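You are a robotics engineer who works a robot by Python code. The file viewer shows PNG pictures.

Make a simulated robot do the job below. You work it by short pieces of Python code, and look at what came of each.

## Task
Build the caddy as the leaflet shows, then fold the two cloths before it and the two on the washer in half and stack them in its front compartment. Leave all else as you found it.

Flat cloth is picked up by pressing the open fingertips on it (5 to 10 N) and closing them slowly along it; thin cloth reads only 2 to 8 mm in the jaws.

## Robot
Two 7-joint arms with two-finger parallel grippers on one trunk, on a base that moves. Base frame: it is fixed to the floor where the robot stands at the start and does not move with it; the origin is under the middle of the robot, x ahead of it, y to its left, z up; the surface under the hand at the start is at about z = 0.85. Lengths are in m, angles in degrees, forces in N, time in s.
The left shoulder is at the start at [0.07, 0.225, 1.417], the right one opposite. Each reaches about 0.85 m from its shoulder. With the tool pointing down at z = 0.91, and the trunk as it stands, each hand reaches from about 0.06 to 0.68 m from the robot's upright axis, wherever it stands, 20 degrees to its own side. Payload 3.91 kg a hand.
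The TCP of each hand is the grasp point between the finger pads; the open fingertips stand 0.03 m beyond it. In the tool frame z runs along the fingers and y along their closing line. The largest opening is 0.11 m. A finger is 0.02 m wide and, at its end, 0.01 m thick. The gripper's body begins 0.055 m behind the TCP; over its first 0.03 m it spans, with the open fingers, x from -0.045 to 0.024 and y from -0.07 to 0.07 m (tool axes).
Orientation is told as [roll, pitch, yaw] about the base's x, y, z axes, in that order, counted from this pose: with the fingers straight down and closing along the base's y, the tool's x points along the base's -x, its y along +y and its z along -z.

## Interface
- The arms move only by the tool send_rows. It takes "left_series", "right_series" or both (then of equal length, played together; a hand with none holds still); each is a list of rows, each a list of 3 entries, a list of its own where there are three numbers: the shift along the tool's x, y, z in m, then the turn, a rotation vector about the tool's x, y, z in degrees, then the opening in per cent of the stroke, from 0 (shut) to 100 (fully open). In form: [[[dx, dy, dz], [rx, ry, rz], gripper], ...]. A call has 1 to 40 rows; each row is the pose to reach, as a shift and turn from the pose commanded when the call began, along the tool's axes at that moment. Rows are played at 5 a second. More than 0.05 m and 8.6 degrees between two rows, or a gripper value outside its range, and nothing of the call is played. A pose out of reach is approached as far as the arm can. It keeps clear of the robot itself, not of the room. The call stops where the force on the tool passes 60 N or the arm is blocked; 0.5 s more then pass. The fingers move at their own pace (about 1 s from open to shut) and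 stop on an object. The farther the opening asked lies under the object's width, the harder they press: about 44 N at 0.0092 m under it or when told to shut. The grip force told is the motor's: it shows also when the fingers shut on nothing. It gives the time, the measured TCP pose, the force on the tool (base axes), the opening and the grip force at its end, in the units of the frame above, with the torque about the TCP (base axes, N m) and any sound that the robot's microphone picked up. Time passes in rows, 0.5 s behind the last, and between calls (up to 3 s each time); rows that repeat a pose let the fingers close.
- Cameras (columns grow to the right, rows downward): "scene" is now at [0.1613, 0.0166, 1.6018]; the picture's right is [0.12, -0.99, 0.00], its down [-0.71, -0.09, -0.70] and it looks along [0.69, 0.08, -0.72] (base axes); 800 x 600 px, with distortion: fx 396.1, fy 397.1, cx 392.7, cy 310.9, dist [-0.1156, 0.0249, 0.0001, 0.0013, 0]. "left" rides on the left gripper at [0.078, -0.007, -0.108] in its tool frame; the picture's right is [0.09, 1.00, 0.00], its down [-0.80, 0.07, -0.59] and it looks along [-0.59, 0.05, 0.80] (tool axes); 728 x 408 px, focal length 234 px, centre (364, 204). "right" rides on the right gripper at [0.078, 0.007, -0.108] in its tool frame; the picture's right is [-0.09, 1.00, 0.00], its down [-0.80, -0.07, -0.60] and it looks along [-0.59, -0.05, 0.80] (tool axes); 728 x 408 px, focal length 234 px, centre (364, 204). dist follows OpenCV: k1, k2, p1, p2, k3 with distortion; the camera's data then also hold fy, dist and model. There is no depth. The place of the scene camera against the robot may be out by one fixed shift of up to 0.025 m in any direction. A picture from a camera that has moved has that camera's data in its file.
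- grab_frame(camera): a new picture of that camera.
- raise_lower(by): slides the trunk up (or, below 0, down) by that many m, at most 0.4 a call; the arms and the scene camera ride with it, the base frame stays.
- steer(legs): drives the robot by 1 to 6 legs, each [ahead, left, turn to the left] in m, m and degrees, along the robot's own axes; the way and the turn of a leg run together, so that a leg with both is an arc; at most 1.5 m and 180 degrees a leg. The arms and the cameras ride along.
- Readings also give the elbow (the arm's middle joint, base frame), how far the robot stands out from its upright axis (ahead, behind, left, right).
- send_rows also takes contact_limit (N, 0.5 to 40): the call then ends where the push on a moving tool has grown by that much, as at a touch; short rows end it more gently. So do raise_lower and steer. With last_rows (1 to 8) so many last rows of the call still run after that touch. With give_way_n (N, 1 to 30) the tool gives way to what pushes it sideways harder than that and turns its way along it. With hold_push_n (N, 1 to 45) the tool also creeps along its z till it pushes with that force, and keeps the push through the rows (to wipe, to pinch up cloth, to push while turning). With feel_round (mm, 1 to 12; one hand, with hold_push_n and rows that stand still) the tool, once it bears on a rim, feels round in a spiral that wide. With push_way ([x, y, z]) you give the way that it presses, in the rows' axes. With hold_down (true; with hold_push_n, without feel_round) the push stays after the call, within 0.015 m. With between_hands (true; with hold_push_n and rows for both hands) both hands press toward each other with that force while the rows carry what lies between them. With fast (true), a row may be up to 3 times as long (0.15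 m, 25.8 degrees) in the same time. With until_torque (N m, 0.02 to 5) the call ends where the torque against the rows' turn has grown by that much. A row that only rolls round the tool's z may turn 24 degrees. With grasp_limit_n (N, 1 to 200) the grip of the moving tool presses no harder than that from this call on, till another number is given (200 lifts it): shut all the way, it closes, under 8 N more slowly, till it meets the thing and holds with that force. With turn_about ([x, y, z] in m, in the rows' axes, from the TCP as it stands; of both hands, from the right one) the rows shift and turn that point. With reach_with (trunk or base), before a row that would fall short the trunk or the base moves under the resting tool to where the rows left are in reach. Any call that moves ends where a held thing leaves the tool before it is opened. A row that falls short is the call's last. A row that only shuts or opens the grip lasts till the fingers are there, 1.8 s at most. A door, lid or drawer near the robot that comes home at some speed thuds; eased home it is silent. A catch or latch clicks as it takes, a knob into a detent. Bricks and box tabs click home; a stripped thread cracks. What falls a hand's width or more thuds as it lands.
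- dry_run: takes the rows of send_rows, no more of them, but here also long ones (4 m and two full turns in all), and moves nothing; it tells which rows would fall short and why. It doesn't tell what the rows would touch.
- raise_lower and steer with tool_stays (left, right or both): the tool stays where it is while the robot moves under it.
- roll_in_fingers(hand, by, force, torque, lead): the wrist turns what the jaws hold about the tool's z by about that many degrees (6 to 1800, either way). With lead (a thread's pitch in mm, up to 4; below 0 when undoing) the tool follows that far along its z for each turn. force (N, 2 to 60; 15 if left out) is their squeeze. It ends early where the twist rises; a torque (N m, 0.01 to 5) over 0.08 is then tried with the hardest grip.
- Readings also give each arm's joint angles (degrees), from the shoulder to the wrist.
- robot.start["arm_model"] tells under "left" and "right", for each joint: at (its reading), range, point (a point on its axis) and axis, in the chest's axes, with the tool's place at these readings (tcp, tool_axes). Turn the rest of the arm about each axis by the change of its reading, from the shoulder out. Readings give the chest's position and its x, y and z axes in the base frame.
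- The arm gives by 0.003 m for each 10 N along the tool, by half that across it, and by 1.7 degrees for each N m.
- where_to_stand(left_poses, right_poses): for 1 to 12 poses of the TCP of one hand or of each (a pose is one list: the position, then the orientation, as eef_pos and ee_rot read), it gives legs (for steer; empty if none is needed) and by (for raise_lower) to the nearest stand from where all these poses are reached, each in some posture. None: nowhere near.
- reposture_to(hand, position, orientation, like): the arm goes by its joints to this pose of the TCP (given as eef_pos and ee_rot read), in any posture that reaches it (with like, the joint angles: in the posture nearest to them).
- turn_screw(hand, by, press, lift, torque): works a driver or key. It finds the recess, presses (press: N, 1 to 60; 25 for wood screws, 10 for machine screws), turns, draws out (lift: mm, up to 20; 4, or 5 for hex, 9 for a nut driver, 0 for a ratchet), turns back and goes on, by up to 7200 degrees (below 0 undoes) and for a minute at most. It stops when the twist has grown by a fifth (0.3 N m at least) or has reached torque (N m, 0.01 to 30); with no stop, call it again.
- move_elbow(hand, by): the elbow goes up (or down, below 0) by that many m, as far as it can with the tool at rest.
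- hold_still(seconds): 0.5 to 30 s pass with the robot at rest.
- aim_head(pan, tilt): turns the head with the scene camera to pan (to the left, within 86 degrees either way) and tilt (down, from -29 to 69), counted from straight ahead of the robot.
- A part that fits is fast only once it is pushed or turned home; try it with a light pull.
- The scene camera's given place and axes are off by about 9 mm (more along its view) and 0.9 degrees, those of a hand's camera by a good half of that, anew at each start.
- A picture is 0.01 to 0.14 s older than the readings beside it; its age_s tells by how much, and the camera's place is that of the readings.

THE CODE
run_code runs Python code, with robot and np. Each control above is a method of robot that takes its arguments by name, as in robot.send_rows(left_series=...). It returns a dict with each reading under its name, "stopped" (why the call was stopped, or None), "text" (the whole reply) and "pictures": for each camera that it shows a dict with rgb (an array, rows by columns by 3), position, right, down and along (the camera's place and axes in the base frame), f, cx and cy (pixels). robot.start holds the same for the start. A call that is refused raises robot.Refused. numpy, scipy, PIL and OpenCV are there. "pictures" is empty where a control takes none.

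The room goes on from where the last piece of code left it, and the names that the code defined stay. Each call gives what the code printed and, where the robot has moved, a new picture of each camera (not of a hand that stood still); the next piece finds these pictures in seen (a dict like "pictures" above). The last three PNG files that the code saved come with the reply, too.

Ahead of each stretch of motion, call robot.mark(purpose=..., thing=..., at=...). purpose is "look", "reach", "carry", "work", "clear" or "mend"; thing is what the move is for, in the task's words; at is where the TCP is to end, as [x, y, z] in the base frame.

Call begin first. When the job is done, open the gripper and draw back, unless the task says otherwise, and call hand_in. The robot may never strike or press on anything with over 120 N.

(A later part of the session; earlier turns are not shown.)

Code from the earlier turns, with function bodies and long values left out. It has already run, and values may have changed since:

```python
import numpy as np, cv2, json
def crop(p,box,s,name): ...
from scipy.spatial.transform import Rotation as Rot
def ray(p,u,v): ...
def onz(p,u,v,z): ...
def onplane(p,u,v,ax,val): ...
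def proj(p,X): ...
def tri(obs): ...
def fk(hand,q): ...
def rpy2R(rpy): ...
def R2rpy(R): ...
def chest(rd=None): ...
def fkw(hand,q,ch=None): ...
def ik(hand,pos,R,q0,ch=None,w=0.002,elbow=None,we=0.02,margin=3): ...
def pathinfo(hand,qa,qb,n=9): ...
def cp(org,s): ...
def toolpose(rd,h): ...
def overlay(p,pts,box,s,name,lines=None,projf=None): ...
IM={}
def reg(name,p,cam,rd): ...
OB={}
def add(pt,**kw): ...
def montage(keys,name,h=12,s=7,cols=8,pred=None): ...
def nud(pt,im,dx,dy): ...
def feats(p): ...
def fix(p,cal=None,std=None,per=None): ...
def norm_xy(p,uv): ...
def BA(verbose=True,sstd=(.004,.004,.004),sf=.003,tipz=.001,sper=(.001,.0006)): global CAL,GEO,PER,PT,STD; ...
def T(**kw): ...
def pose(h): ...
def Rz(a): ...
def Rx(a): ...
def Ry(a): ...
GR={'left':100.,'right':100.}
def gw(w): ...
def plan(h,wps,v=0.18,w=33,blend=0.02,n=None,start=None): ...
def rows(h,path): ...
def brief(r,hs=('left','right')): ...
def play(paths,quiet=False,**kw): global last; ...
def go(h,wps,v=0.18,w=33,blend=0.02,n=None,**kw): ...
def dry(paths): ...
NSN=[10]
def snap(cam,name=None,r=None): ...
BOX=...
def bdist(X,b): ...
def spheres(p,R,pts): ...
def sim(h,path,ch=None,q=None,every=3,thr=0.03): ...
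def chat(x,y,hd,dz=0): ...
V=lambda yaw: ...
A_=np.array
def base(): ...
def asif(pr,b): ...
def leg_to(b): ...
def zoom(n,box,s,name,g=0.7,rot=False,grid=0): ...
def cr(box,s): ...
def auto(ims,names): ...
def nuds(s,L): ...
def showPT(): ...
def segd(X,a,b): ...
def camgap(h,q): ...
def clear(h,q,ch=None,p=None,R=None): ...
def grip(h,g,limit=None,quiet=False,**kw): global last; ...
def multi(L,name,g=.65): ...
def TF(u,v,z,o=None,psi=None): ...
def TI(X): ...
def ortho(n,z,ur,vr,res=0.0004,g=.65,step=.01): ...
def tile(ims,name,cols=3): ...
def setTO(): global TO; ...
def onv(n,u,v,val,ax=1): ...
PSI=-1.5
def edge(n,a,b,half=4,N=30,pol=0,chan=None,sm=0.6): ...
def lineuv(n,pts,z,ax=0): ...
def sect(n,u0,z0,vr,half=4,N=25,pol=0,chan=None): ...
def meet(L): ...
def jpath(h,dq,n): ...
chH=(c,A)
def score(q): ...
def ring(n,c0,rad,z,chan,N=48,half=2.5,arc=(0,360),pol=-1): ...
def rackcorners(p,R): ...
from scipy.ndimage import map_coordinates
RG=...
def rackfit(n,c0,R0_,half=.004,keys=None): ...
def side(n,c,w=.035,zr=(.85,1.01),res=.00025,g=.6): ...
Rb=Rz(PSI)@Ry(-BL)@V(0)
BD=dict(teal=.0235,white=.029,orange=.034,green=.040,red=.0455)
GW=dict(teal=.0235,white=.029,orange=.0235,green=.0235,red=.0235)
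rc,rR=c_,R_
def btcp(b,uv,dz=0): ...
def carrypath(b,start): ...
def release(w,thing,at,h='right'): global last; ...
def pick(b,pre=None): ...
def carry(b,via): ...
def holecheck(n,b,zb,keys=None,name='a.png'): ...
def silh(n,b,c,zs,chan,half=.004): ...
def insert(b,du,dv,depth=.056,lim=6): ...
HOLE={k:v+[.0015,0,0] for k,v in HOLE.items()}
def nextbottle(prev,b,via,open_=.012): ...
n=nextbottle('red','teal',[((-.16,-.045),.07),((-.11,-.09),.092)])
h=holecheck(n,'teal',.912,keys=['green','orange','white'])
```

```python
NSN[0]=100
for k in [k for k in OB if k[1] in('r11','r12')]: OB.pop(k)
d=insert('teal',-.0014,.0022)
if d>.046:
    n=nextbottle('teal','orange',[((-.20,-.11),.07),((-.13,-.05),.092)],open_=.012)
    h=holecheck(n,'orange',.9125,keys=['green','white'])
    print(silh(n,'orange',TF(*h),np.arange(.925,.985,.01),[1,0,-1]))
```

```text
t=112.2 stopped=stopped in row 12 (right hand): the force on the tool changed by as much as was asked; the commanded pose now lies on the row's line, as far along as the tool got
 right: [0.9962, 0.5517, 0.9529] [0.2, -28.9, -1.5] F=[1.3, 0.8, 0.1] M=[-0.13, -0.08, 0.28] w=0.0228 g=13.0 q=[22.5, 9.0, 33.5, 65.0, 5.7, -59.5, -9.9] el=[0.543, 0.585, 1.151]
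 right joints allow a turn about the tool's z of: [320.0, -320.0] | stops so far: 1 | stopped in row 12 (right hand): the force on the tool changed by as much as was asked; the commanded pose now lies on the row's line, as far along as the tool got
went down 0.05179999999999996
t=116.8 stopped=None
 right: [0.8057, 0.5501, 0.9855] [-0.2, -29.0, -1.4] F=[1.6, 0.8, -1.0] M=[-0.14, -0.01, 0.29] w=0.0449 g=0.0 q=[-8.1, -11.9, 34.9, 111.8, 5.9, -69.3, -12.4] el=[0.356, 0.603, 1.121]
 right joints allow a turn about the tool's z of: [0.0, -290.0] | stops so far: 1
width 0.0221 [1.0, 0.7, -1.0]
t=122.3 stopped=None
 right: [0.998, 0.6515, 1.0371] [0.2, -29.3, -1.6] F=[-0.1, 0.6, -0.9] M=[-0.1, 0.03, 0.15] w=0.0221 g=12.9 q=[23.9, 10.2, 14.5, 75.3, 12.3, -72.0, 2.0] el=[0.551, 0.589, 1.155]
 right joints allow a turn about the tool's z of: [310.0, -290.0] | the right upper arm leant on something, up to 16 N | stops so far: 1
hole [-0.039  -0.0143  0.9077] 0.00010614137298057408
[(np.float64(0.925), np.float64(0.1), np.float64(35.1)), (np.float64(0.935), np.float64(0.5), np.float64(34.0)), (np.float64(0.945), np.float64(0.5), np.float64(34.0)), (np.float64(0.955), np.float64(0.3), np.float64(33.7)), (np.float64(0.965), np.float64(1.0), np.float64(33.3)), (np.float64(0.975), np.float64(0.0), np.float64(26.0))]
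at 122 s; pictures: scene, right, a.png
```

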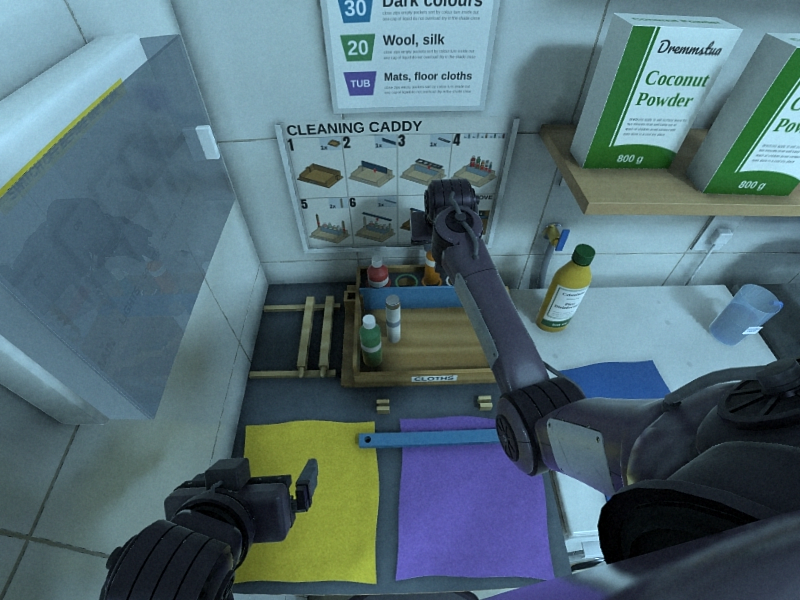

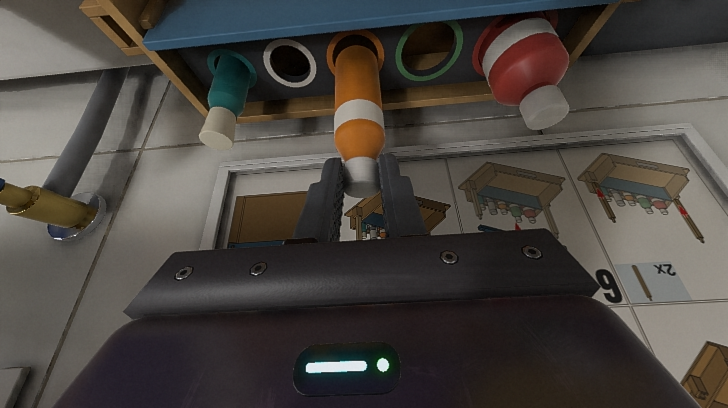

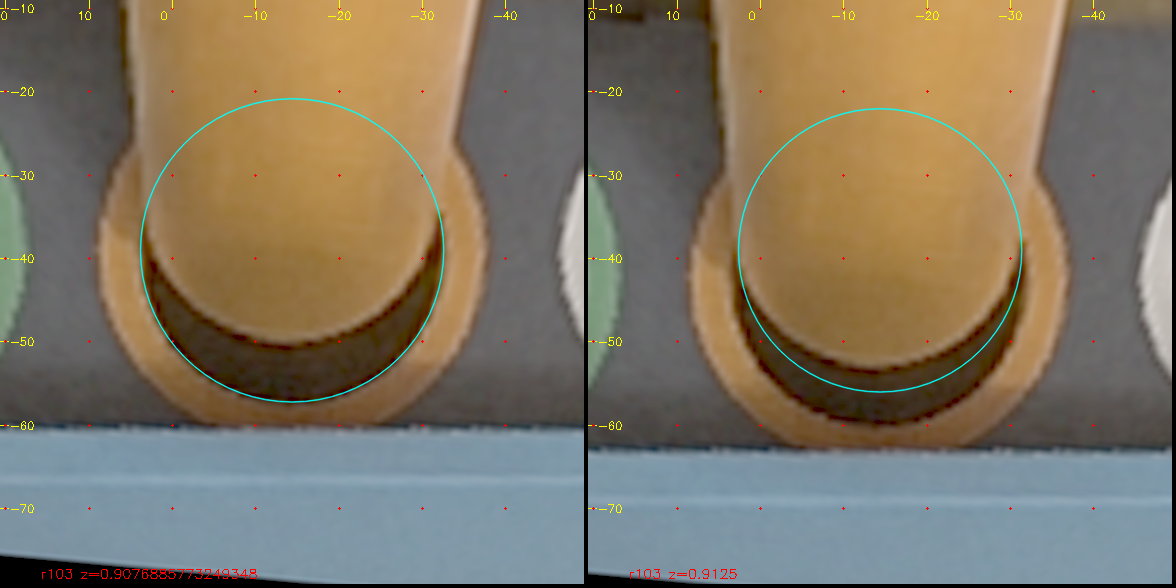

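```python
_clear2=clear
def clear(h,q,ch=None,p=None,R=None):
    c=_clear2(h,q,ch,p,R); e=fk(h,q)[2][3]; c['trunk']=float(np.hypot(max(abs(e[0])-.06,0),max(abs(e[1])-.10,0))-.08); return c
d=insert('orange',-.0013,-.0003)
if d>.046:
    n=nextbottle('orange','white',[((-.15,.065),.075),((-.11,0.0),.094),((-.095,-.055),.094)],open_=.010)
    h=holecheck(n,'white',.9125,keys=['green','white'])
    print(silh(n,'white',TF(*h),np.arange(.925,1.02,.012),[1,1,1]))
```

```text
t=125.1 stopped=None
 right: [0.9968, 0.6516, 0.986] [0.0, -29.8, -1.5] F=[0.7, 0.6, 4.8] M=[-0.1, 0.0, 0.16] w=0.0221 g=13.1 q=[23.2, 9.0, 15.7, 68.3, 11.1, -63.5, 2.6] el=[0.546, 0.593, 1.153]
 right joints allow a turn about the tool's z of: [310.0, -330.0] | stops so far: 1
went down 0.05109999999999992
t=130.1 stopped=None
 right: [0.8786, 0.7468, 0.9882] [0.0, -29.1, -1.6] F=[1.8, 1.7, 0.1] M=[-0.22, 0.31, 0.05] w=0.0521 g=0.0 q=[8.7, 9.3, -7.8, 89.6, 26.9, -72.3, 12.5] el=[0.482, 0.564, 1.126]
 right joints allow a turn about the tool's z of: [70.0, -350.0] | stops so far: 1
width 0.0284 [0.4, 0.8, 0.4]
t=136.3 stopped=None
 right: [0.9973, 0.5978, 1.0416] [-0.1, -28.9, -1.4] F=[1.3, 1.3, -2.5] M=[-0.4, 0.12, 0.23] w=0.0284 g=12.7 q=[23.0, 9.8, 23.1, 77.5, 12.4, -73.1, -6.6] el=[0.547, 0.586, 1.153]
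 right joints allow a turn about the tool's z of: [320.0, -280.0] | stops so far: 1
hole [-0.0387 -0.0676  0.9075] 0.00015287871327630126
[(np.float64(0.925), np.float64(-1.5), np.float64(29.3)), (np.float64(0.937), np.float64(-1.4), np.float64(29.5)), (np.float64(0.949), np.float64(-1.3), np.float64(29.5)), (np.float64(0.961), np.float64(-1.3), np.float64(29.4)), (np.float64(0.973), np.float64(0.8), np.float64(25.0)), (np.float64(0.985), np.float64(-1.3), np.float64(29.2)), (np.float64(0.997), np.float64(-0.9), np.float64(29.1)), (np.float64(1.009), np.float64(-1.0), np.float64(29.6))]
at 136 s; pictures: scene, right, a.png
```

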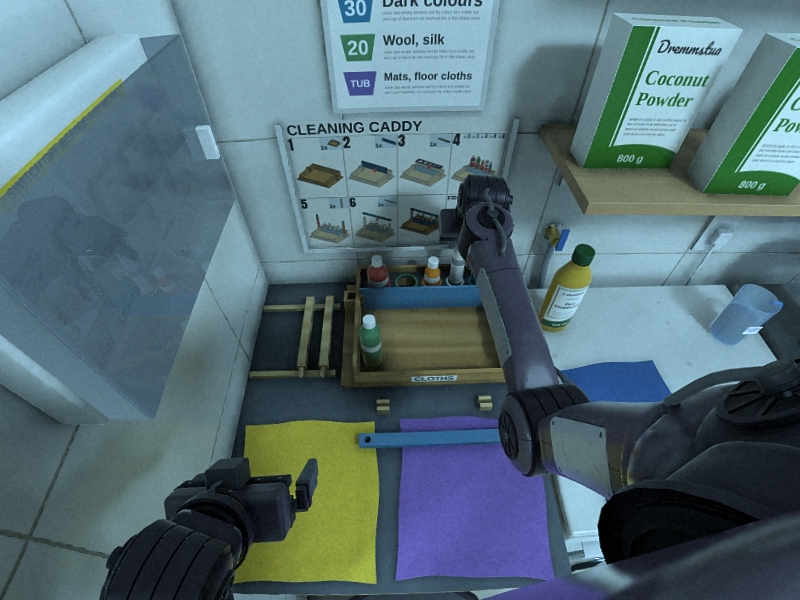

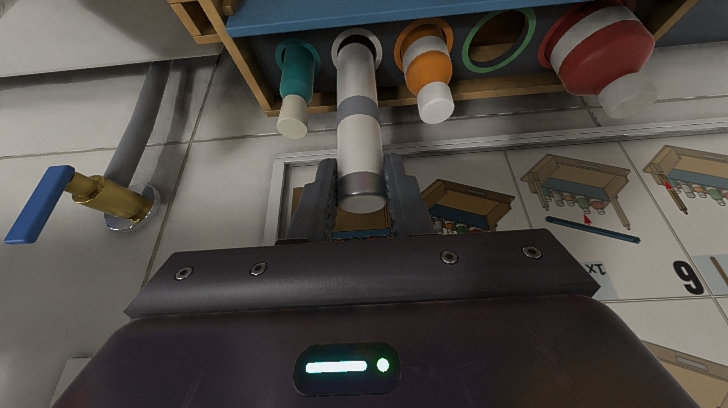

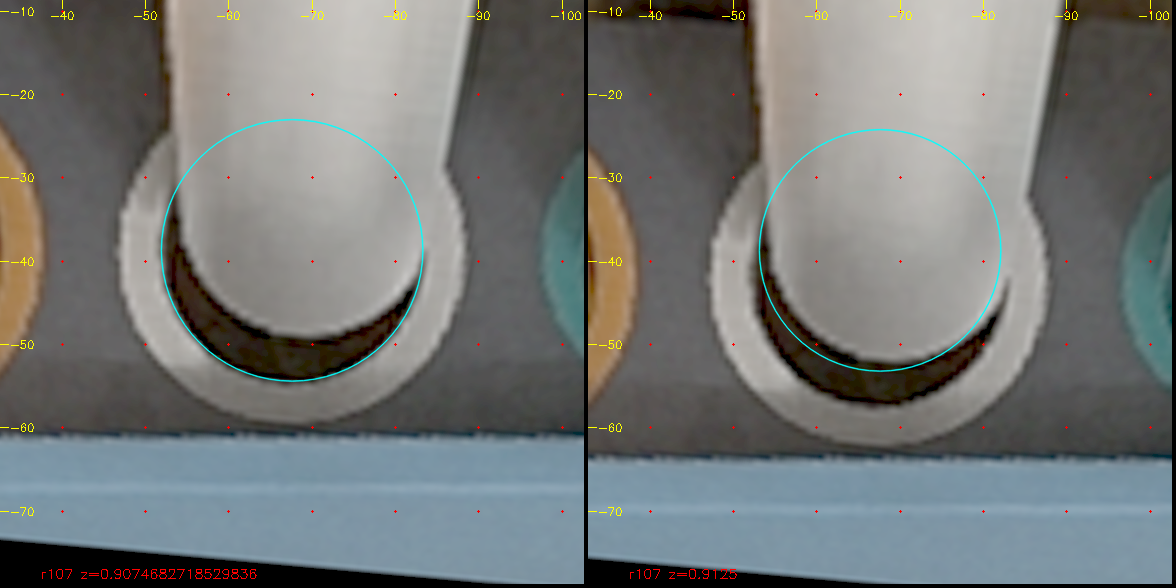

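```python
d=insert('white',-.0002,.0014)
if d>.046:
    n=nextbottle('white','green',[((-.195,.11),.07),((-.125,.06),.092)],open_=.007)
    h=holecheck(n,'green',.9125,keys=['green','white','orange','red'])
    print(silh(n,'green',TF(*h),np.arange(.925,1.0,.012),[-1,1,0]))
```

```text
t=139.5 stopped=stopped in row 12 (right hand): the force on the tool changed by as much as was asked; the commanded pose now lies on the row's line, as far along as the tool got
 right: [0.9974, 0.5997, 0.9909] [-0.1, -28.9, -1.5] F=[0.6, 1.4, -0.9] M=[-0.2, -0.07, 0.26] w=0.0284 g=13.0 q=[22.6, 8.4, 24.7, 70.6, 10.8, -65.2, -6.2] el=[0.543, 0.591, 1.151]
 right joints allow a turn about the tool's z of: [320.0, -290.0] | stops so far: 1 | stopped in row 12 (right hand): the force on the tool changed by as much as was asked; the commanded pose now lies on the row's line, as far along as the tool got
went down 0.05070000000000008
t=144.1 stopped=None
 right: [0.8251, 0.7926, 1.0096] [-0.3, -29.1, -1.5] F=[1.4, 1.3, 0.1] M=[-0.12, 0.08, 0.07] w=0.0452 g=0.0 q=[9.5, 16.0, -25.2, 96.6, 38.1, -80.3, 19.1] el=[0.498, 0.54, 1.133]
 right joints allow a turn about the tool's z of: [100.0, -360.0] | stops so far: 1
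width 0.0224 [1.6, 0.4, 0.6]
t=149.2 stopped=None
 right: [0.9996, 0.7093, 1.0618] [0.3, -29.2, -1.3] F=[0.9, 1.9, -2.7] M=[-0.33, 0.07, 0.13] w=0.0221 g=13.0 q=[28.8, 9.1, 5.8, 73.4, 21.6, -74.7, 0.5] el=[0.567, 0.609, 1.167]
 right joints allow a turn about the tool's z of: [310.0, -330.0] | stops so far: 1
hole [-0.0391  0.0438  0.9082] 0.0002903481126596205
[(np.float64(0.925), np.float64(-3.1), np.float64(38.1)), (np.float64(0.937), np.float64(-0.3), np.float64(32.6)), (np.float64(0.949), np.float64(-1.5), np.float64(36.9)), (np.float64(0.961), np.float64(-0.4), np.float64(37.2)), (np.float64(0.973), np.float64(0.0), np.float64(32.0)), (np.float64(0.985), np.float64(-0.6), np.float64(38.7)), (np.float64(0.997), np.float64(-0.6), np.float64(38.9))]
at 149 s; pictures: scene, right, a.png
```

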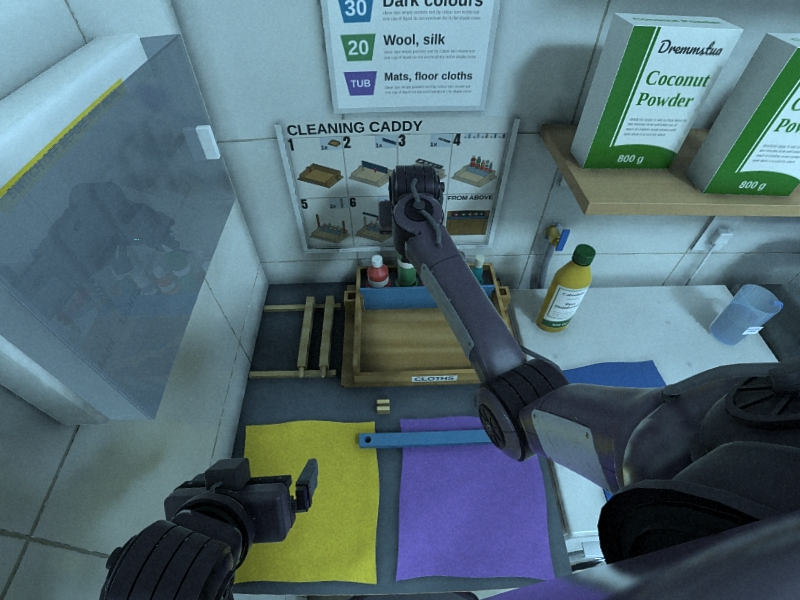

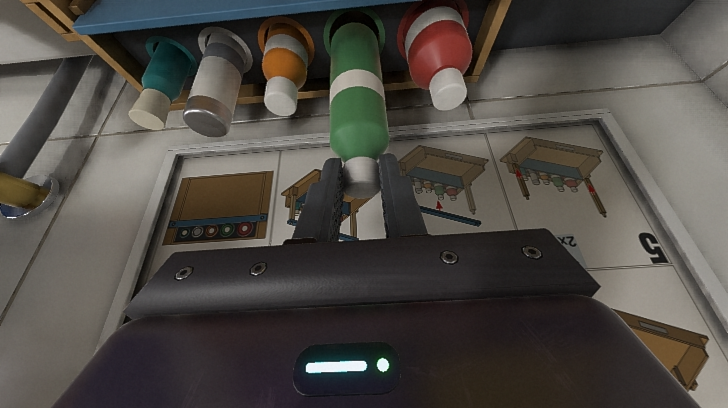

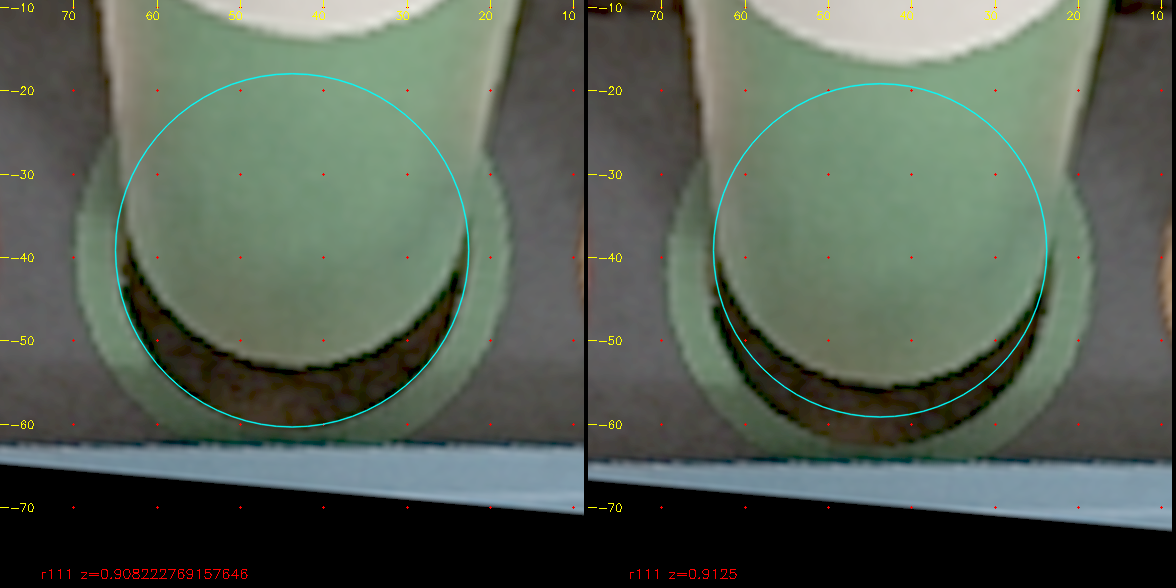

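```python
d=insert('green',-.0024,.0002); snap('right','r112')
print([ (k,IM[k]['tool'][0].round(3)) for k in IM if k.startswith('r1') and len(k)==4])
tile([ortho(n,.8775,(-.28,-.02),(.19,.31),.00033,g=.55,step=.02) for n in('r20','r21','r25','r8')],'a.png',4)
tile([ortho(n,z,(-.105,-.05),vr,.00015,g=.5,step=.005) for z in(.906,.912) for n,vr in(('r21',(.145,.2)),('r32',(.145,.2)),('r13',(-.2,-.145)),('r107',(-.2,-.145)))],'b.png',4)
```

```text
t=152.4 stopped=stopped in row 12 (right hand): the force on the tool changed by as much as was asked; the commanded pose now lies on the row's line, as far along as the tool got
 right: [0.9971, 0.7099, 1.0107] [0.3, -29.1, -1.3] F=[1.1, 0.7, -2.1] M=[-0.07, 0.07, 0.22] w=0.0224 g=13.1 q=[27.3, 7.0, 8.0, 67.9, 19.7, -67.2, 1.3] el=[0.557, 0.614, 1.161]
 right joints allow a turn about the tool's z of: [300.0, -330.0] | stops so far: 1 | stopped in row 12 (right hand): the force on the tool changed by as much as was asked; the commanded pose now lies on the row's line, as far along as the tool got
went down 0.051100000000000145
[('r101', array([0.806, 0.55 , 0.986])), ('r102', array([0.806, 0.548, 0.986])), ('r103', array([0.998, 0.652, 1.037])), ('r105', array([0.879, 0.747, 0.988])), ('r106', array([0.878, 0.747, 0.991])), ('r107', array([0.997, 0.598, 1.042])), ('r109', array([0.825, 0.793, 1.01 ])), ('r110', array([0.825, 0.793, 1.011])), ('r111', array([1.   , 0.709, 1.062])), ('r112', array([0.997, 0.71 , 1.011]))]
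at 152 s; pictures: scene, right, a.png, b.png
```

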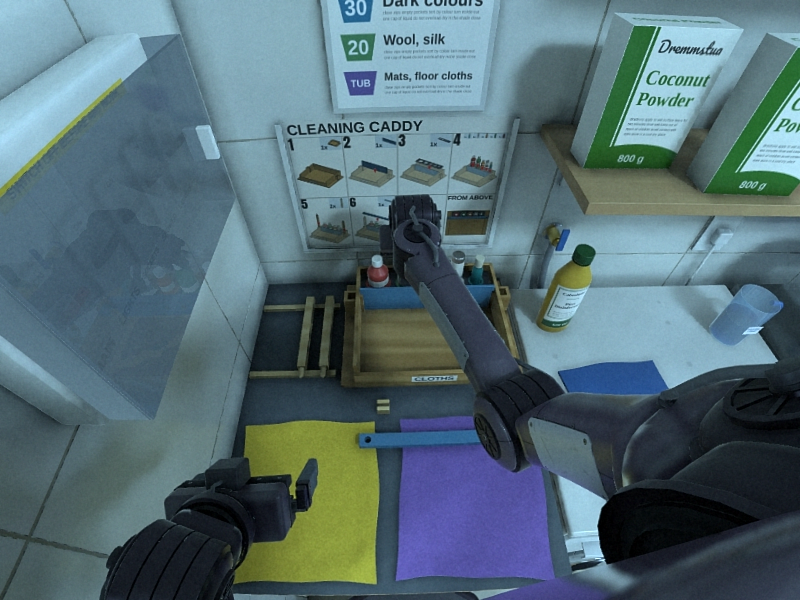

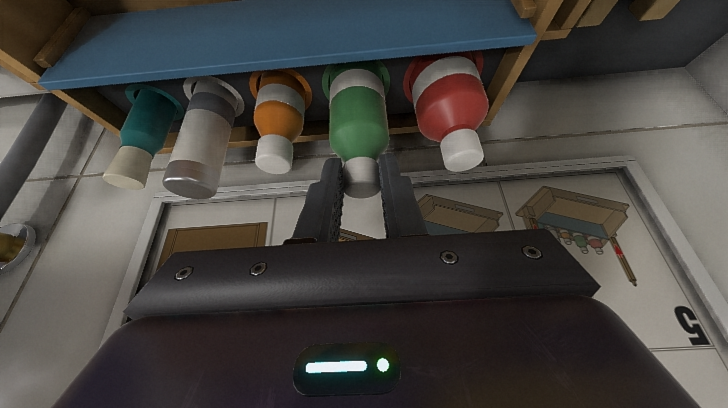

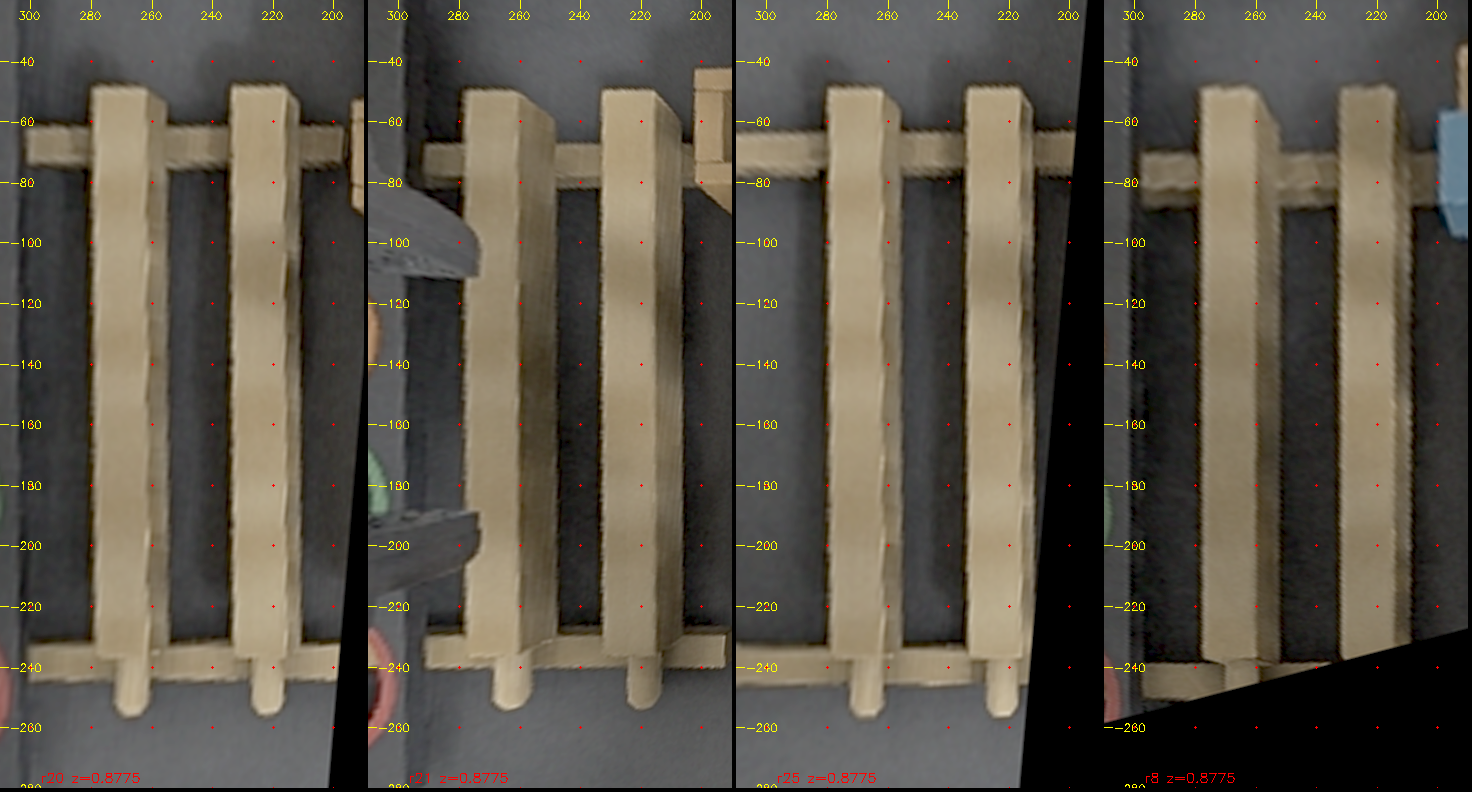

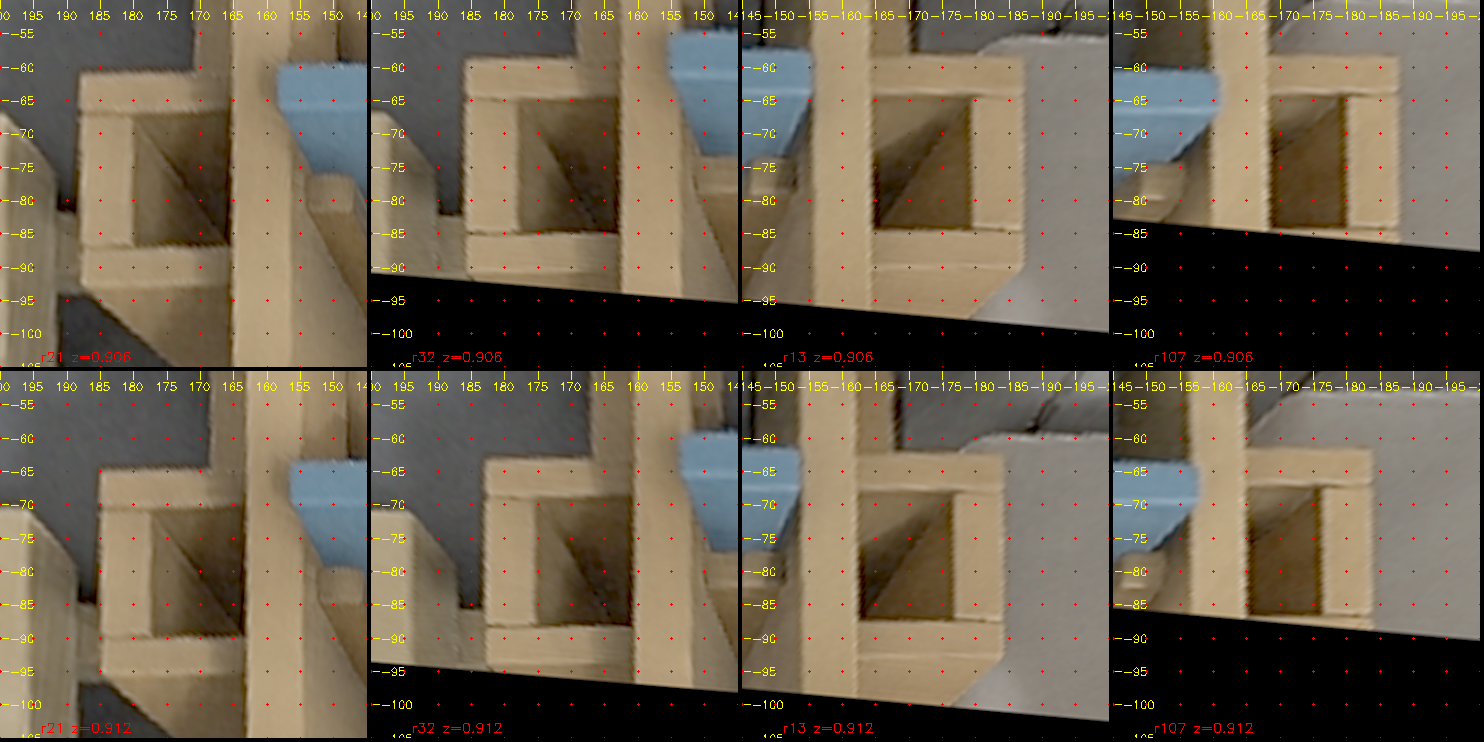

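```python
BOX['bottles']=([0.98,0.53,0.85],[1.04,0.80,1.0]); BOX['tray']=([0.77,0.49,0.85],[1.05,0.83,0.922])
AL=22; GU=0.125
Rpk=Rz(PSI)@Ry(-AL)@V(0)
kax=Rz(PSI)@A_([-1,0,1])/np.sqrt(2)
def Rturn(a): return Rot.from_rotvec(kax*np.radians(a)).as_matrix()@Rpk
Rpl=Rturn(180); print(Rpl[:,2],Rpl[:,0])
DEP=0.021
def postpick(v): return TF(-0.048-GU,v,0.8675)-Rpk[:,2]*DEP
def postplace(v,zb): return TF(-0.076,v,zb+GU)-Rpl[:,2]*DEP
print(postpick(.2245),postplace(.168,.861))
for dz in(0,-.07):
  ch_=(chH[0]+[0,0,dz],chH[1]); print('== trunk',dz)
  for vp,vs in((.2245,.168),(.2695,-.168)):
    g=postpick(vp); e=postplace(vs,.861)
    pa=plan('right',[(g+[0,0,.1],Rpk,None),(g,Rpk,None)],start=(A_([.95,.75,1.07]),Rb))
    m=TF(-.17,(vp+vs)/2*.8,1.07)
    pb=plan('right',[(g+[0,0,.09],Rpk,None),(TF(-.18,vp-.05,1.04),Rturn(25),None),(m,Rturn(95),None),(e+[-.03,0,.10],Rturn(165),None),(e+[0,0,.08],Rpl,None),(e,Rpl,None)],start=(g,Rpk),w=40)
    q=sim('right',pa,ch_,every=20); q=sim('right',pb,ch_,q,every=6)
```

```text
[ 0.9269 -0.0243 -0.3746] [ 0.3745 -0.0098  0.9272]
[0.8731 0.8946 0.887 ] [0.957  0.8359 0.9939]
== trunk 0
0 [0.948 0.753 1.068] [ 25.  10.  -6.  80.  28. -79.   6.] el [0.55 0.6  1.16]  {}
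10 [0.873 0.895 0.887] [ 33.  -6. -13.  40.  24. -56.  24.] el [0.54 0.69 1.18]  {'tray': 0.007}
0 [0.873 0.895 0.892] [ 33.  -6. -14.  41.  25. -57.  23.] el [0.54 0.69 1.18]  {'tray': 0.012}
6 [0.873 0.846 1.038] [ 32.  12. -34.  74.  28. -92.   7.] el [0.57 0.61 1.18]  {'fuse': 0.026, 'cam': 0.023}
12 [0.879 0.832 1.061] [ 41.  22. -53.  75.  11. -98.  -8.] el [0.62 0.58 1.21]  {'fuse': 0.008, 'cam': 0.013}
18 [0.898 0.83  1.079] [ 51.  29. -71.  78.  -7. -94. -25.] el [0.65 0.56 1.25]  {'cam': 0.022}
24 [0.933 0.836 1.089] [ 68.  36. -97.  81. -20. -77. -42.] el [0.68 0.55 1.32]  {}
29 [0.957 0.836 0.994] [  68.   26. -116.   62.   -9.  -63.  -45.] el [0.68 0.59 1.31]  {}
0 [0.949 0.754 1.068] [ 25.  10.  -6.  80.  28. -79.   6.] el [0.55 0.6  1.16]  {}
11 [0.874 0.94  0.887] [ 46. -10. -16.  18.  19. -49.  34.] el [0.57 0.73 1.23]  {}
0 [0.874 0.94  0.892] [ 44. -10. -16.  22.  20. -51.  33.] el [0.56 0.73 1.22]  {}
6 [0.874 0.886 1.038] [ 37.   7. -36.  65.  26. -90.  11.] el [0.58 0.64 1.19]  {'fuse': -0.009, 'cam': 0.026}
12 [0.877 0.766 1.061] [ 33.  31. -47.  86.  10. -98.  -9.] el [0.6  0.52 1.2 ]  {'cam': 0.014}
18 [0.893 0.634 1.079] [ 31.  62. -59. 103.  -5. -84. -25.] el [0.6  0.39 1.29]  {}
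24 [0.924 0.502 1.089] [ 45.  87. -93. 104.  26. -49. -74.] el [0.57 0.32 1.39]  {'shelf': -0.009}
29 [0.948 0.5   0.994] [ 40.  72. -97.  82.  34. -38. -81.] el [0.6  0.36 1.33]  {'ybottle': 0.011}
== trunk -0.07
0 [0.948 0.753 1.068] [ 29.  14.  -8.  86.  26. -90.  10.] el [0.57 0.59 1.1 ]  {'cam': 0.026}
10 [0.873 0.895 0.887] [ 30.  -2. -20.  58.  26. -71.  25.] el [0.54 0.66 1.1 ]  {'tray': 0.007}
0 [0.873 0.895 0.892] [ 30.  -1. -20.  59.  26. -72.  24.] el [0.54 0.66 1.1 ]  {'tray': 0.012}
6 [0.873 0.846 1.038] [  36.   15.  -32.   81.   20. -102.   12.] el [0.59 0.6  1.12]  {'fuse': 0.026, 'cam': 0.009}
12 [0.879 0.832 1.061] [  43.   22.  -46.   82.    1. -106.   -6.] el [0.63 0.58 1.15]  {'fuse': 0.008, 'cam': -0.0}
18 [0.898 0.83  1.079] [  50.   30.  -60.   85.  -19. -100.  -24.] el [0.65 0.55 1.18]  {'cam': 0.013}
24 [0.933 0.836 1.089] [ 68.  40. -84.  88. -34. -81. -40.] el [0.68 0.53 1.26]  {}
29 [0.957 0.836 0.994] [  74.   33. -111.   75.  -17.  -67.  -45.] el [0.69 0.56 1.27]  {}
0 [0.949 0.754 1.068] [ 29.  14.  -8.  86.  26. -90.  10.] el [0.57 0.59 1.1 ]  {'cam': 0.026}
11 [0.874 0.94  0.887] [ 37.  -6. -21.  45.  24. -67.  29.] el [0.55 0.7  1.12]  {}
0 [0.874 0.94  0.892] [ 37.  -6. -22.  47.  25. -68.  29.] el [0.55 0.7  1.12]  {}
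6 [0.874 0.886 1.038] [  41.   10.  -35.   74.   20. -100.   14.] el [0.6  0.63 1.13]  {'fuse': -0.009, 'cam': 0.012}
12 [0.877 0.766 1.061] [  34.   31.  -40.   93.    1. -106.   -9.] el [0.61 0.52 1.14]  {'cam': 0.001}
18 [0.893 0.634 1.079] [ 19.  60. -34. 111. -14. -90. -31.] el [0.58 0.38 1.2 ]  {}
24 [0.924 0.502 1.089] [  6.  99. -46. 113.  11. -51. -61.] el [0.56 0.31 1.38]  {'shelf': -0.009}
29 [0.948 0.5   0.994] [  4.  80. -48.  95.  26. -38. -90.] el [0.56 0.32 1.28]  {'ybottle': 0.011}
at 152 s; pictures: none, as the robot has not moved
```

```python
def Rpost(lean,roll): return Rz(PSI)@Ry(-lean)@V(0)@Rz(-roll)
print(np.degrees(Rot.from_matrix(Rpost(90-AL,180).T@Rpl).magnitude()))
print('ybottle',T(s21=(627,153),s13=(584,248),s5=(503,49)),T(s21=(627,153),s13=(584,248),s3=(574,313)))
BD['y']=.066; print(silh('s21','y',[.918,.381],[.88,.9,.95,.98,1.0,1.02],[1,1,-2],half=.012))
print('shelf corner top/bot',T(s3=(554,259),s13=(589,201),s21=(637,52)),T(s3=(553,272),s13=(587,215),s21=(632,68)))
def postpath(g,e,vm,Rg=None):
    return plan('right',[(g+[0,0,.06],Rg,None),(TF(-.185,TI(g)[1]-.04,1.03),Rpost(48,0),None),(TF(-.185,vm,1.085),Rpost(66,35),None),(TF(-.16,vm,1.09),Rpost(68,120),None),(TF(-.125,TI(e)[1]*.8+vm*.2,1.075),Rpost(68,180),None),(e+[0,0,.068],Rpost(68,180),None)],start=(g,Rg if Rg is not None else Rpk),w=40,blend=.015)
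for dz in(-.05,):
  ch_=(chH[0]+[0,0,dz],chH[1]); print('== trunk',dz); q=None
  for vp,vs in((.2245,.168),(.2695,-.168)):
    g=postpick(vp); e=postplace(vs,.861)
    pa=plan('right',[(g+[0,0,.1],Rpk,None),(g,Rpk,None)],start=(A_([.95,.75,1.07]),Rb))
    pb=postpath(g,e,.13 if vs>0 else -.02)+[(e,Rpl,0)]
    q=sim('right',pa,ch_,every=20); q=sim('right',pb,ch_,q,every=4)
```

```text
3.1104561572379494e-14
ybottle (array([0.924 , 0.3782, 1.071 ]), [0.0011, 0.0012, 0.0022]) (array([0.9184, 0.3821, 1.0749]), [0.0007, 0.0022, 0.0026])
[(0.88, np.float64(-7.4), np.float64(56.7)), (0.9, np.float64(0.1), np.float64(67.5)), (0.95, np.float64(-1.5), np.float64(70.8)), (0.98, np.float64(-0.9), np.float64(69.6)), (1.0, np.float64(-1.1), np.float64(68.1)), (1.02, np.float64(-3.2), np.float64(56.1))]
shelf corner top/bot (array([0.8437, 0.4691, 1.2404]), [0.001, 0.0071, 0.0063]) (array([0.8346, 0.4698, 1.2238]), [0.0027, 0.0075, 0.0094])
== trunk -0.05
0 [0.948 0.753 1.068] [ 28.  13.  -8.  84.  27. -87.   8.] el [0.57 0.59 1.12]  {'cam': 0.03}
10 [0.873 0.895 0.887] [ 30.  -3. -18.  53.  26. -67.  24.] el [0.53 0.67 1.12]  {'tray': 0.007}
0 [0.873 0.895 0.895] [ 30.  -3. -18.  55.  26. -68.  23.] el [0.54 0.67 1.12]  {'tray': 0.015}
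4 [0.869 0.865 1.009] [ 27.  15. -41.  84.  45. -76.  24.] el [0.56 0.58 1.11]  {}
8 [0.867 0.82  1.065] [ 41.  37. -73.  96.  61. -79.  14.] el [0.63 0.51 1.18]  {}
12 [0.872 0.8   1.086] [ 53.  45. -91. 101.  59. -80.  -2.] el [0.65 0.49 1.23]  {}
16 [0.881 0.8   1.088] [ 57.  48. -93. 102.  44. -81. -18.] el [0.66 0.48 1.25]  {}
20 [0.89 0.8  1.09] [ 60.  50. -94. 102.  28. -80. -35.] el [0.66 0.47 1.26]  {}
24 [0.907 0.813 1.083] [ 63.  48. -93.  97.  12. -78. -52.] el [0.67 0.48 1.27]  {}
28 [0.928 0.828 1.075] [ 67.  44. -94.  91.  -3. -76. -69.] el [0.68 0.5  1.28]  {}
31 [0.957 0.836 0.994] [  65.   34. -103.   72.    3.  -67.  -67.] el [0.68 0.55 1.25]  {}
0 [0.949 0.754 1.068] [ 28.  13.  -8.  84.  27. -87.   8.] el [0.57 0.59 1.12]  {'cam': 0.03}
11 [0.874 0.94  0.887] [ 38.  -7. -20.  40.  24. -63.  29.] el [0.55 0.71 1.15]  {}
0 [0.874 0.94  0.895] [ 38.  -7. -20.  42.  25. -65.  28.] el [0.55 0.7  1.15]  {}
4 [0.871 0.911 1.007] [ 32.   9. -43.  74.  44. -75.  26.] el [0.57 0.62 1.12]  {}
8 [0.866 0.794 1.053] [ 30.  37. -59.  99.  56. -76.  17.] el [0.6  0.49 1.16]  {}
12 [0.863 0.66  1.083] [ 12.  66. -50. 118.  45. -65.  20.] el [0.57 0.35 1.24]  {}
16 [0.871 0.65  1.087] [ 18.  71. -57. 117.  42. -65.  -2.] el [0.58 0.35 1.26]  {}
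20 [0.88  0.65  1.089] [ 25.  73. -64. 116.  38. -65. -28.] el [0.59 0.35 1.28]  {}
24 [0.891 0.637 1.088] [ 30.  77. -68. 115.  32. -63. -51.] el [0.59 0.34 1.29]  {}
28 [0.908 0.574 1.081] [ 30.  86. -71. 113.  24. -54. -69.] el [0.57 0.32 1.34]  {}
32 [0.943 0.505 1.064] [ 29.  90. -72. 104.  21. -42. -83.] el [0.56 0.31 1.35]  {'shelf': 0.013, 'ybottle': 0.018}
34 [0.948 0.5   0.994] [ 26.  80. -76.  92.  29. -38. -86.] el [0.58 0.33 1.3 ]  {'ybottle': 0.011}
at 152 s; pictures: none, as the robot has not moved
```

```python
p,R=pose('right')
g=postpick(.2245)
pa=plan('right',[(p+[-.004,0,.05],None,None),(g+[0.012,-.012,.11],Rpk,gw(.038)),(g+[0,0,.05],Rpk,gw(.038)),(g,Rpk,gw(.038))],v=.16,blend=.014)
e=postplace(.168,.861); pb=postpath(g,e,.13)
sim('right',pa+pb,every=8); dry({'right':pa+pb})
release(.036,"green bottle",p+[0,0,.05])
pa=[(a,b,gw(.037)) for a,b,c in pa]
robot.mark(purpose="reach",thing="first post",at=[float(x) for x in g])
play({'right':pa}); snap('right','r113'); snap('scene','s113'); print(pose('right')[0]-g)
```

```text
0 [0.997 0.71  1.018] [ 28.   7.   7.  68.  20. -68.   1.] el [0.56 0.61 1.16]  {}
8 [0.892 0.871 1.001] [ 30.   0. -18.  66.  35. -77.  13.] el [0.55 0.65 1.16]  {}
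16 [0.872 0.889 0.958] [ 27.  -2. -21.  62.  35. -68.  17.] el [0.53 0.66 1.16]  {}
24 [0.867 0.801 1.084] [ 24.  30. -58.  94.  71. -58. -18.] el [0.58 0.51 1.17]  {}
32 [0.885 0.8   1.089] [ 37.  38. -76.  92.  66. -67. -63.] el [0.62 0.5  1.22]  {}
40 [0.917 0.82  1.079] [ 50.  40. -87.  86.  42. -71. -96.] el [0.66 0.51 1.26]  {}
44 [0.957 0.836 1.062] [  51.   35.  -85.   75.   29.  -66. -102.] el [0.66 0.53 1.26]  {}
every row is in reach
t=157.1 stopped=None
 right: [0.8733, 0.8957, 0.8866] [-0.1, -22.0, -1.6] F=[1.5, 0.6, -1.0] M=[-0.09, 0.16, 0.2] w=0.0363 g=0.0 q=[31.1, -6.4, -12.8, 43.9, 27.1, -56.7, 20.6] el=[0.533, 0.689, 1.172]
 right joints allow a turn about the tool's z of: [50.0, -350.0] | stops so far: 1
[ 0.0002  0.0011 -0.0004]
at 157 s; pictures: scene, right
```

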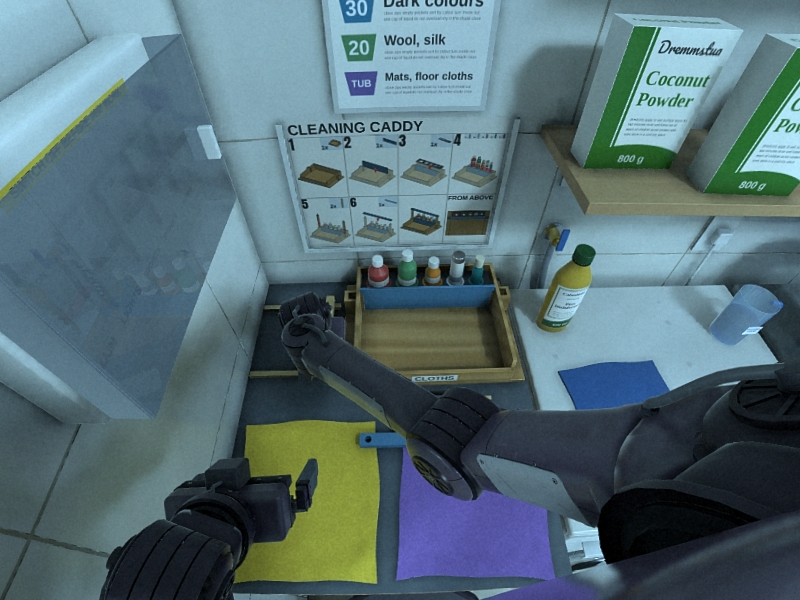

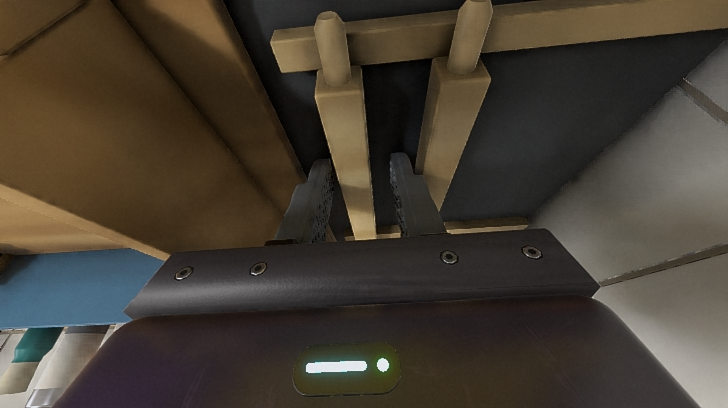

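```python
print(TI(pose('right')[0]))
tile([ortho('r113',z,(-.27,-.08),(.19,.30),.00025,g=.55,step=.01) for z in(.8765,.8585)],'a.png',2)
print(lineuv('r113',edge('r113',(317,105),(352,228),half=3),.8765,1)); print(lineuv('r113',edge('r113',(364,100),(375,228),half=3),.8765,1))
```

```text
[-0.1807  0.2256  0.8866]
at0 0.2149 mid 0.2144 slope 0.16 deg rms 0.0000 range -0.231..-0.124
at0 0.2328 mid 0.2324 slope 0.13 deg rms 0.0000 range -0.232..-0.121
at 157 s; pictures: a.png
```

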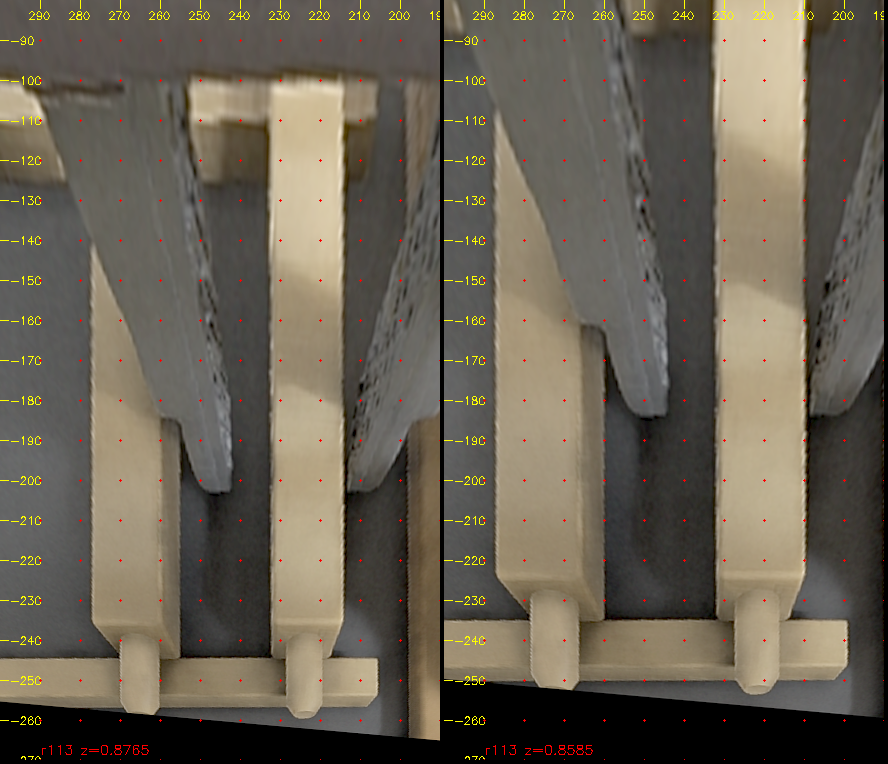

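```python
g=postpick(.2234)
r=play({'right':[(g,Rpk,GR['right']),(g,Rpk,0)]},grasp_limit_n=200); snap('right','r114')
pg,Rg=pose('right')
print(lineuv('r114',edge('r114',(322,105),(340,150),half=5),.8765,1)); print(lineuv('r114',edge('r114',(368,100),(372,150),half=5),.8765,1))
PB=Rg.T@(TF(-.048,TI(pg)[1],.8675)-pg); PA=Rg.T@(Rz(PSI)@[-1,0,0]); PA[1]=0; PA/=np.linalg.norm(PA); print(PB,PA)
def upright():
    x=A_([0,1.,0]); Mt=np.stack([PA,x,np.cross(PA,x)],1); a=A_([0,0,1.]); y=Rz(PSI)@[0,-1,0]; return np.stack([a,y,np.cross(a,y)],1)@Mt.T
Ru=upright(); print(np.degrees(Rot.from_matrix(Ru.T@Rpl).magnitude()))
e=TF(-.076,.1685,.861)-Ru@PB
pb=postpath(pg,e,.13,Rg); pb[-1]=(pb[-1][0],Ru,0)
txt=robot.dry_run(right_series=rows('right',pb))['text']; print(txt,len(pb))
print([TI(p_+R_@PB).round(3) for p_,R_,_ in pb[::3]])
if 'every row' in txt and .014<r['right_width']<.02:
    robot.mark(purpose="carry",thing="first post",at=[float(x) for x in e])
    play({'right':pb}); snap('right','r115'); snap('scene','s115'); snap('left','l115')
```

```text
t=158.2 stopped=None
 right: [0.8734, 0.8932, 0.8875] [-0.2, -22.0, -1.6] F=[1.2, 0.3, -0.3] M=[0.0, 0.16, 0.17] w=0.0168 g=43.7 q=[30.6, -6.2, -12.8, 44.7, 27.3, -57.1, 20.3] el=[0.532, 0.687, 1.17]
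 right joints allow a turn about the tool's z of: [50.0, -350.0] | stops so far: 1
at0 0.2148 mid 0.2146 slope 0.05 deg rms 0.0000 range -0.231..-0.206
at0 0.2332 mid 0.2324 slope 0.21 deg rms 0.0000 range -0.231..-0.205
[-0.1154  0.0005  0.0682] [ 0.9272  0.     -0.3746]
0.00044488992203647567
every row is in reach 31
[array([-0.048,  0.223,  0.876]), array([-0.049,  0.205,  0.991]), array([-0.061,  0.186,  1.091]), array([-0.078,  0.195,  1.134]), array([-0.089,  0.221,  1.123]), array([-0.099,  0.242,  1.086]), array([-0.11 ,  0.243,  1.044]), array([-0.119,  0.228,  1.005]), array([-0.117,  0.207,  0.968]), array([-0.11 ,  0.175,  0.946]), array([-0.076,  0.168,  0.929])]
t=165.5 stopped=None
 right: [0.9569, 0.8366, 1.0607] [-0.7, 67.7, 178.0] F=[2.7, 0.8, -1.7] M=[-0.09, -0.06, 0.21] w=0.0168 g=43.6 q=[51.5, 36.3, -85.3, 76.4, 27.3, -65.7, -100.6] el=[0.657, 0.531, 1.26]
 right joints allow a turn about the tool's z of: [240.0, -180.0] | stops so far: 1
at 166 s; pictures: scene, right
```

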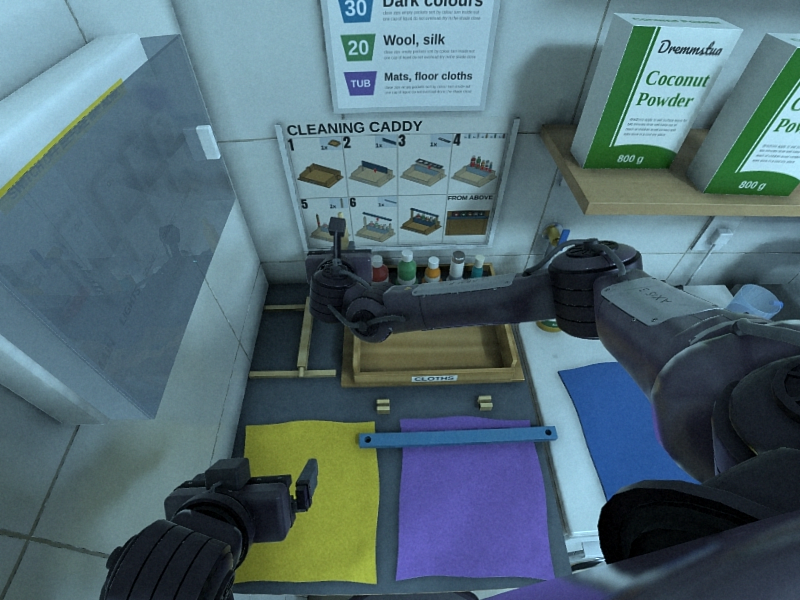

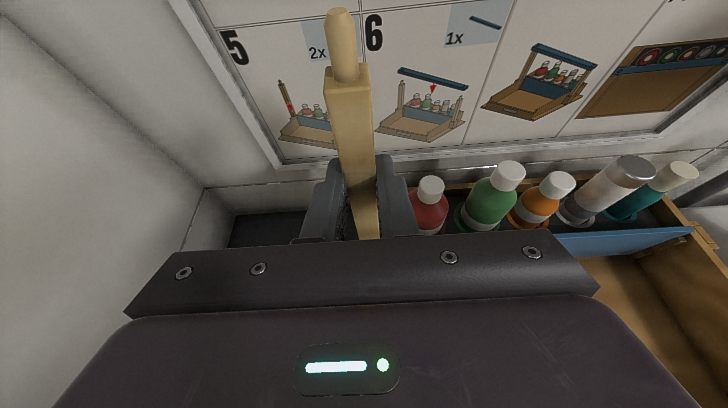

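```python
p,R=pose('right'); print('foot',TI(p+R@PB),'axis',Rz(-PSI)@R@PA)
def boxlines(c,ax,x,y,h0,h1,w):
    L=[]
    cs=[c+a*w*x+b*w*y for a,b in((1,1),(1,-1),(-1,-1),(-1,1),(1,1))]
    L.append([k+ax*h0 for k in cs]);L.append([k+ax*h1 for k in cs])
    for k in cs[:4]: L.append([k+ax*h0,k+ax*h1])
    return L
U_,V_,Z_=Rz(PSI).T
def postlines(p,R): return boxlines(p+R@PB,R@PA,R[:,1],np.cross(R@PA,R[:,1]),0,.1885,.009)
SK=lambda s:[[TF(-.076+a,s*b,.907) for a,b in((-.016,.158),(-.016,.186),(.016,.186),(.016,.158))],[TF(-.076+a,s*b,.907) for a,b in((-.01,.158),(-.01,.178),(.01,.178),(.01,.158))]]
TRAY=[[TF(u,v,.9213) for u,v in((-.2,.158),(.0005,.158),(.0005,-.158),(-.2,-.158))],[TF(-.0745,.148,.930),TF(-.0745,-.148,.930)]]
overlay(fix(IM['l115']),None,(280,110,390,220),9,'a.png',postlines(p,R)+SK(1)+TRAY)
zoom('l115',(280,110,390,220),9,'c.png')
overlay(fix(IM['r115']),None,(300,0,728,280),3.4,'b.png',postlines(p,R)+SK(-1)+TRAY)
```

```text
foot [-0.0762  0.1689  0.9281] axis [ 0.0052 -0.0046  1.    ]
at 166 s; pictures: a.png, c.png, b.png
```

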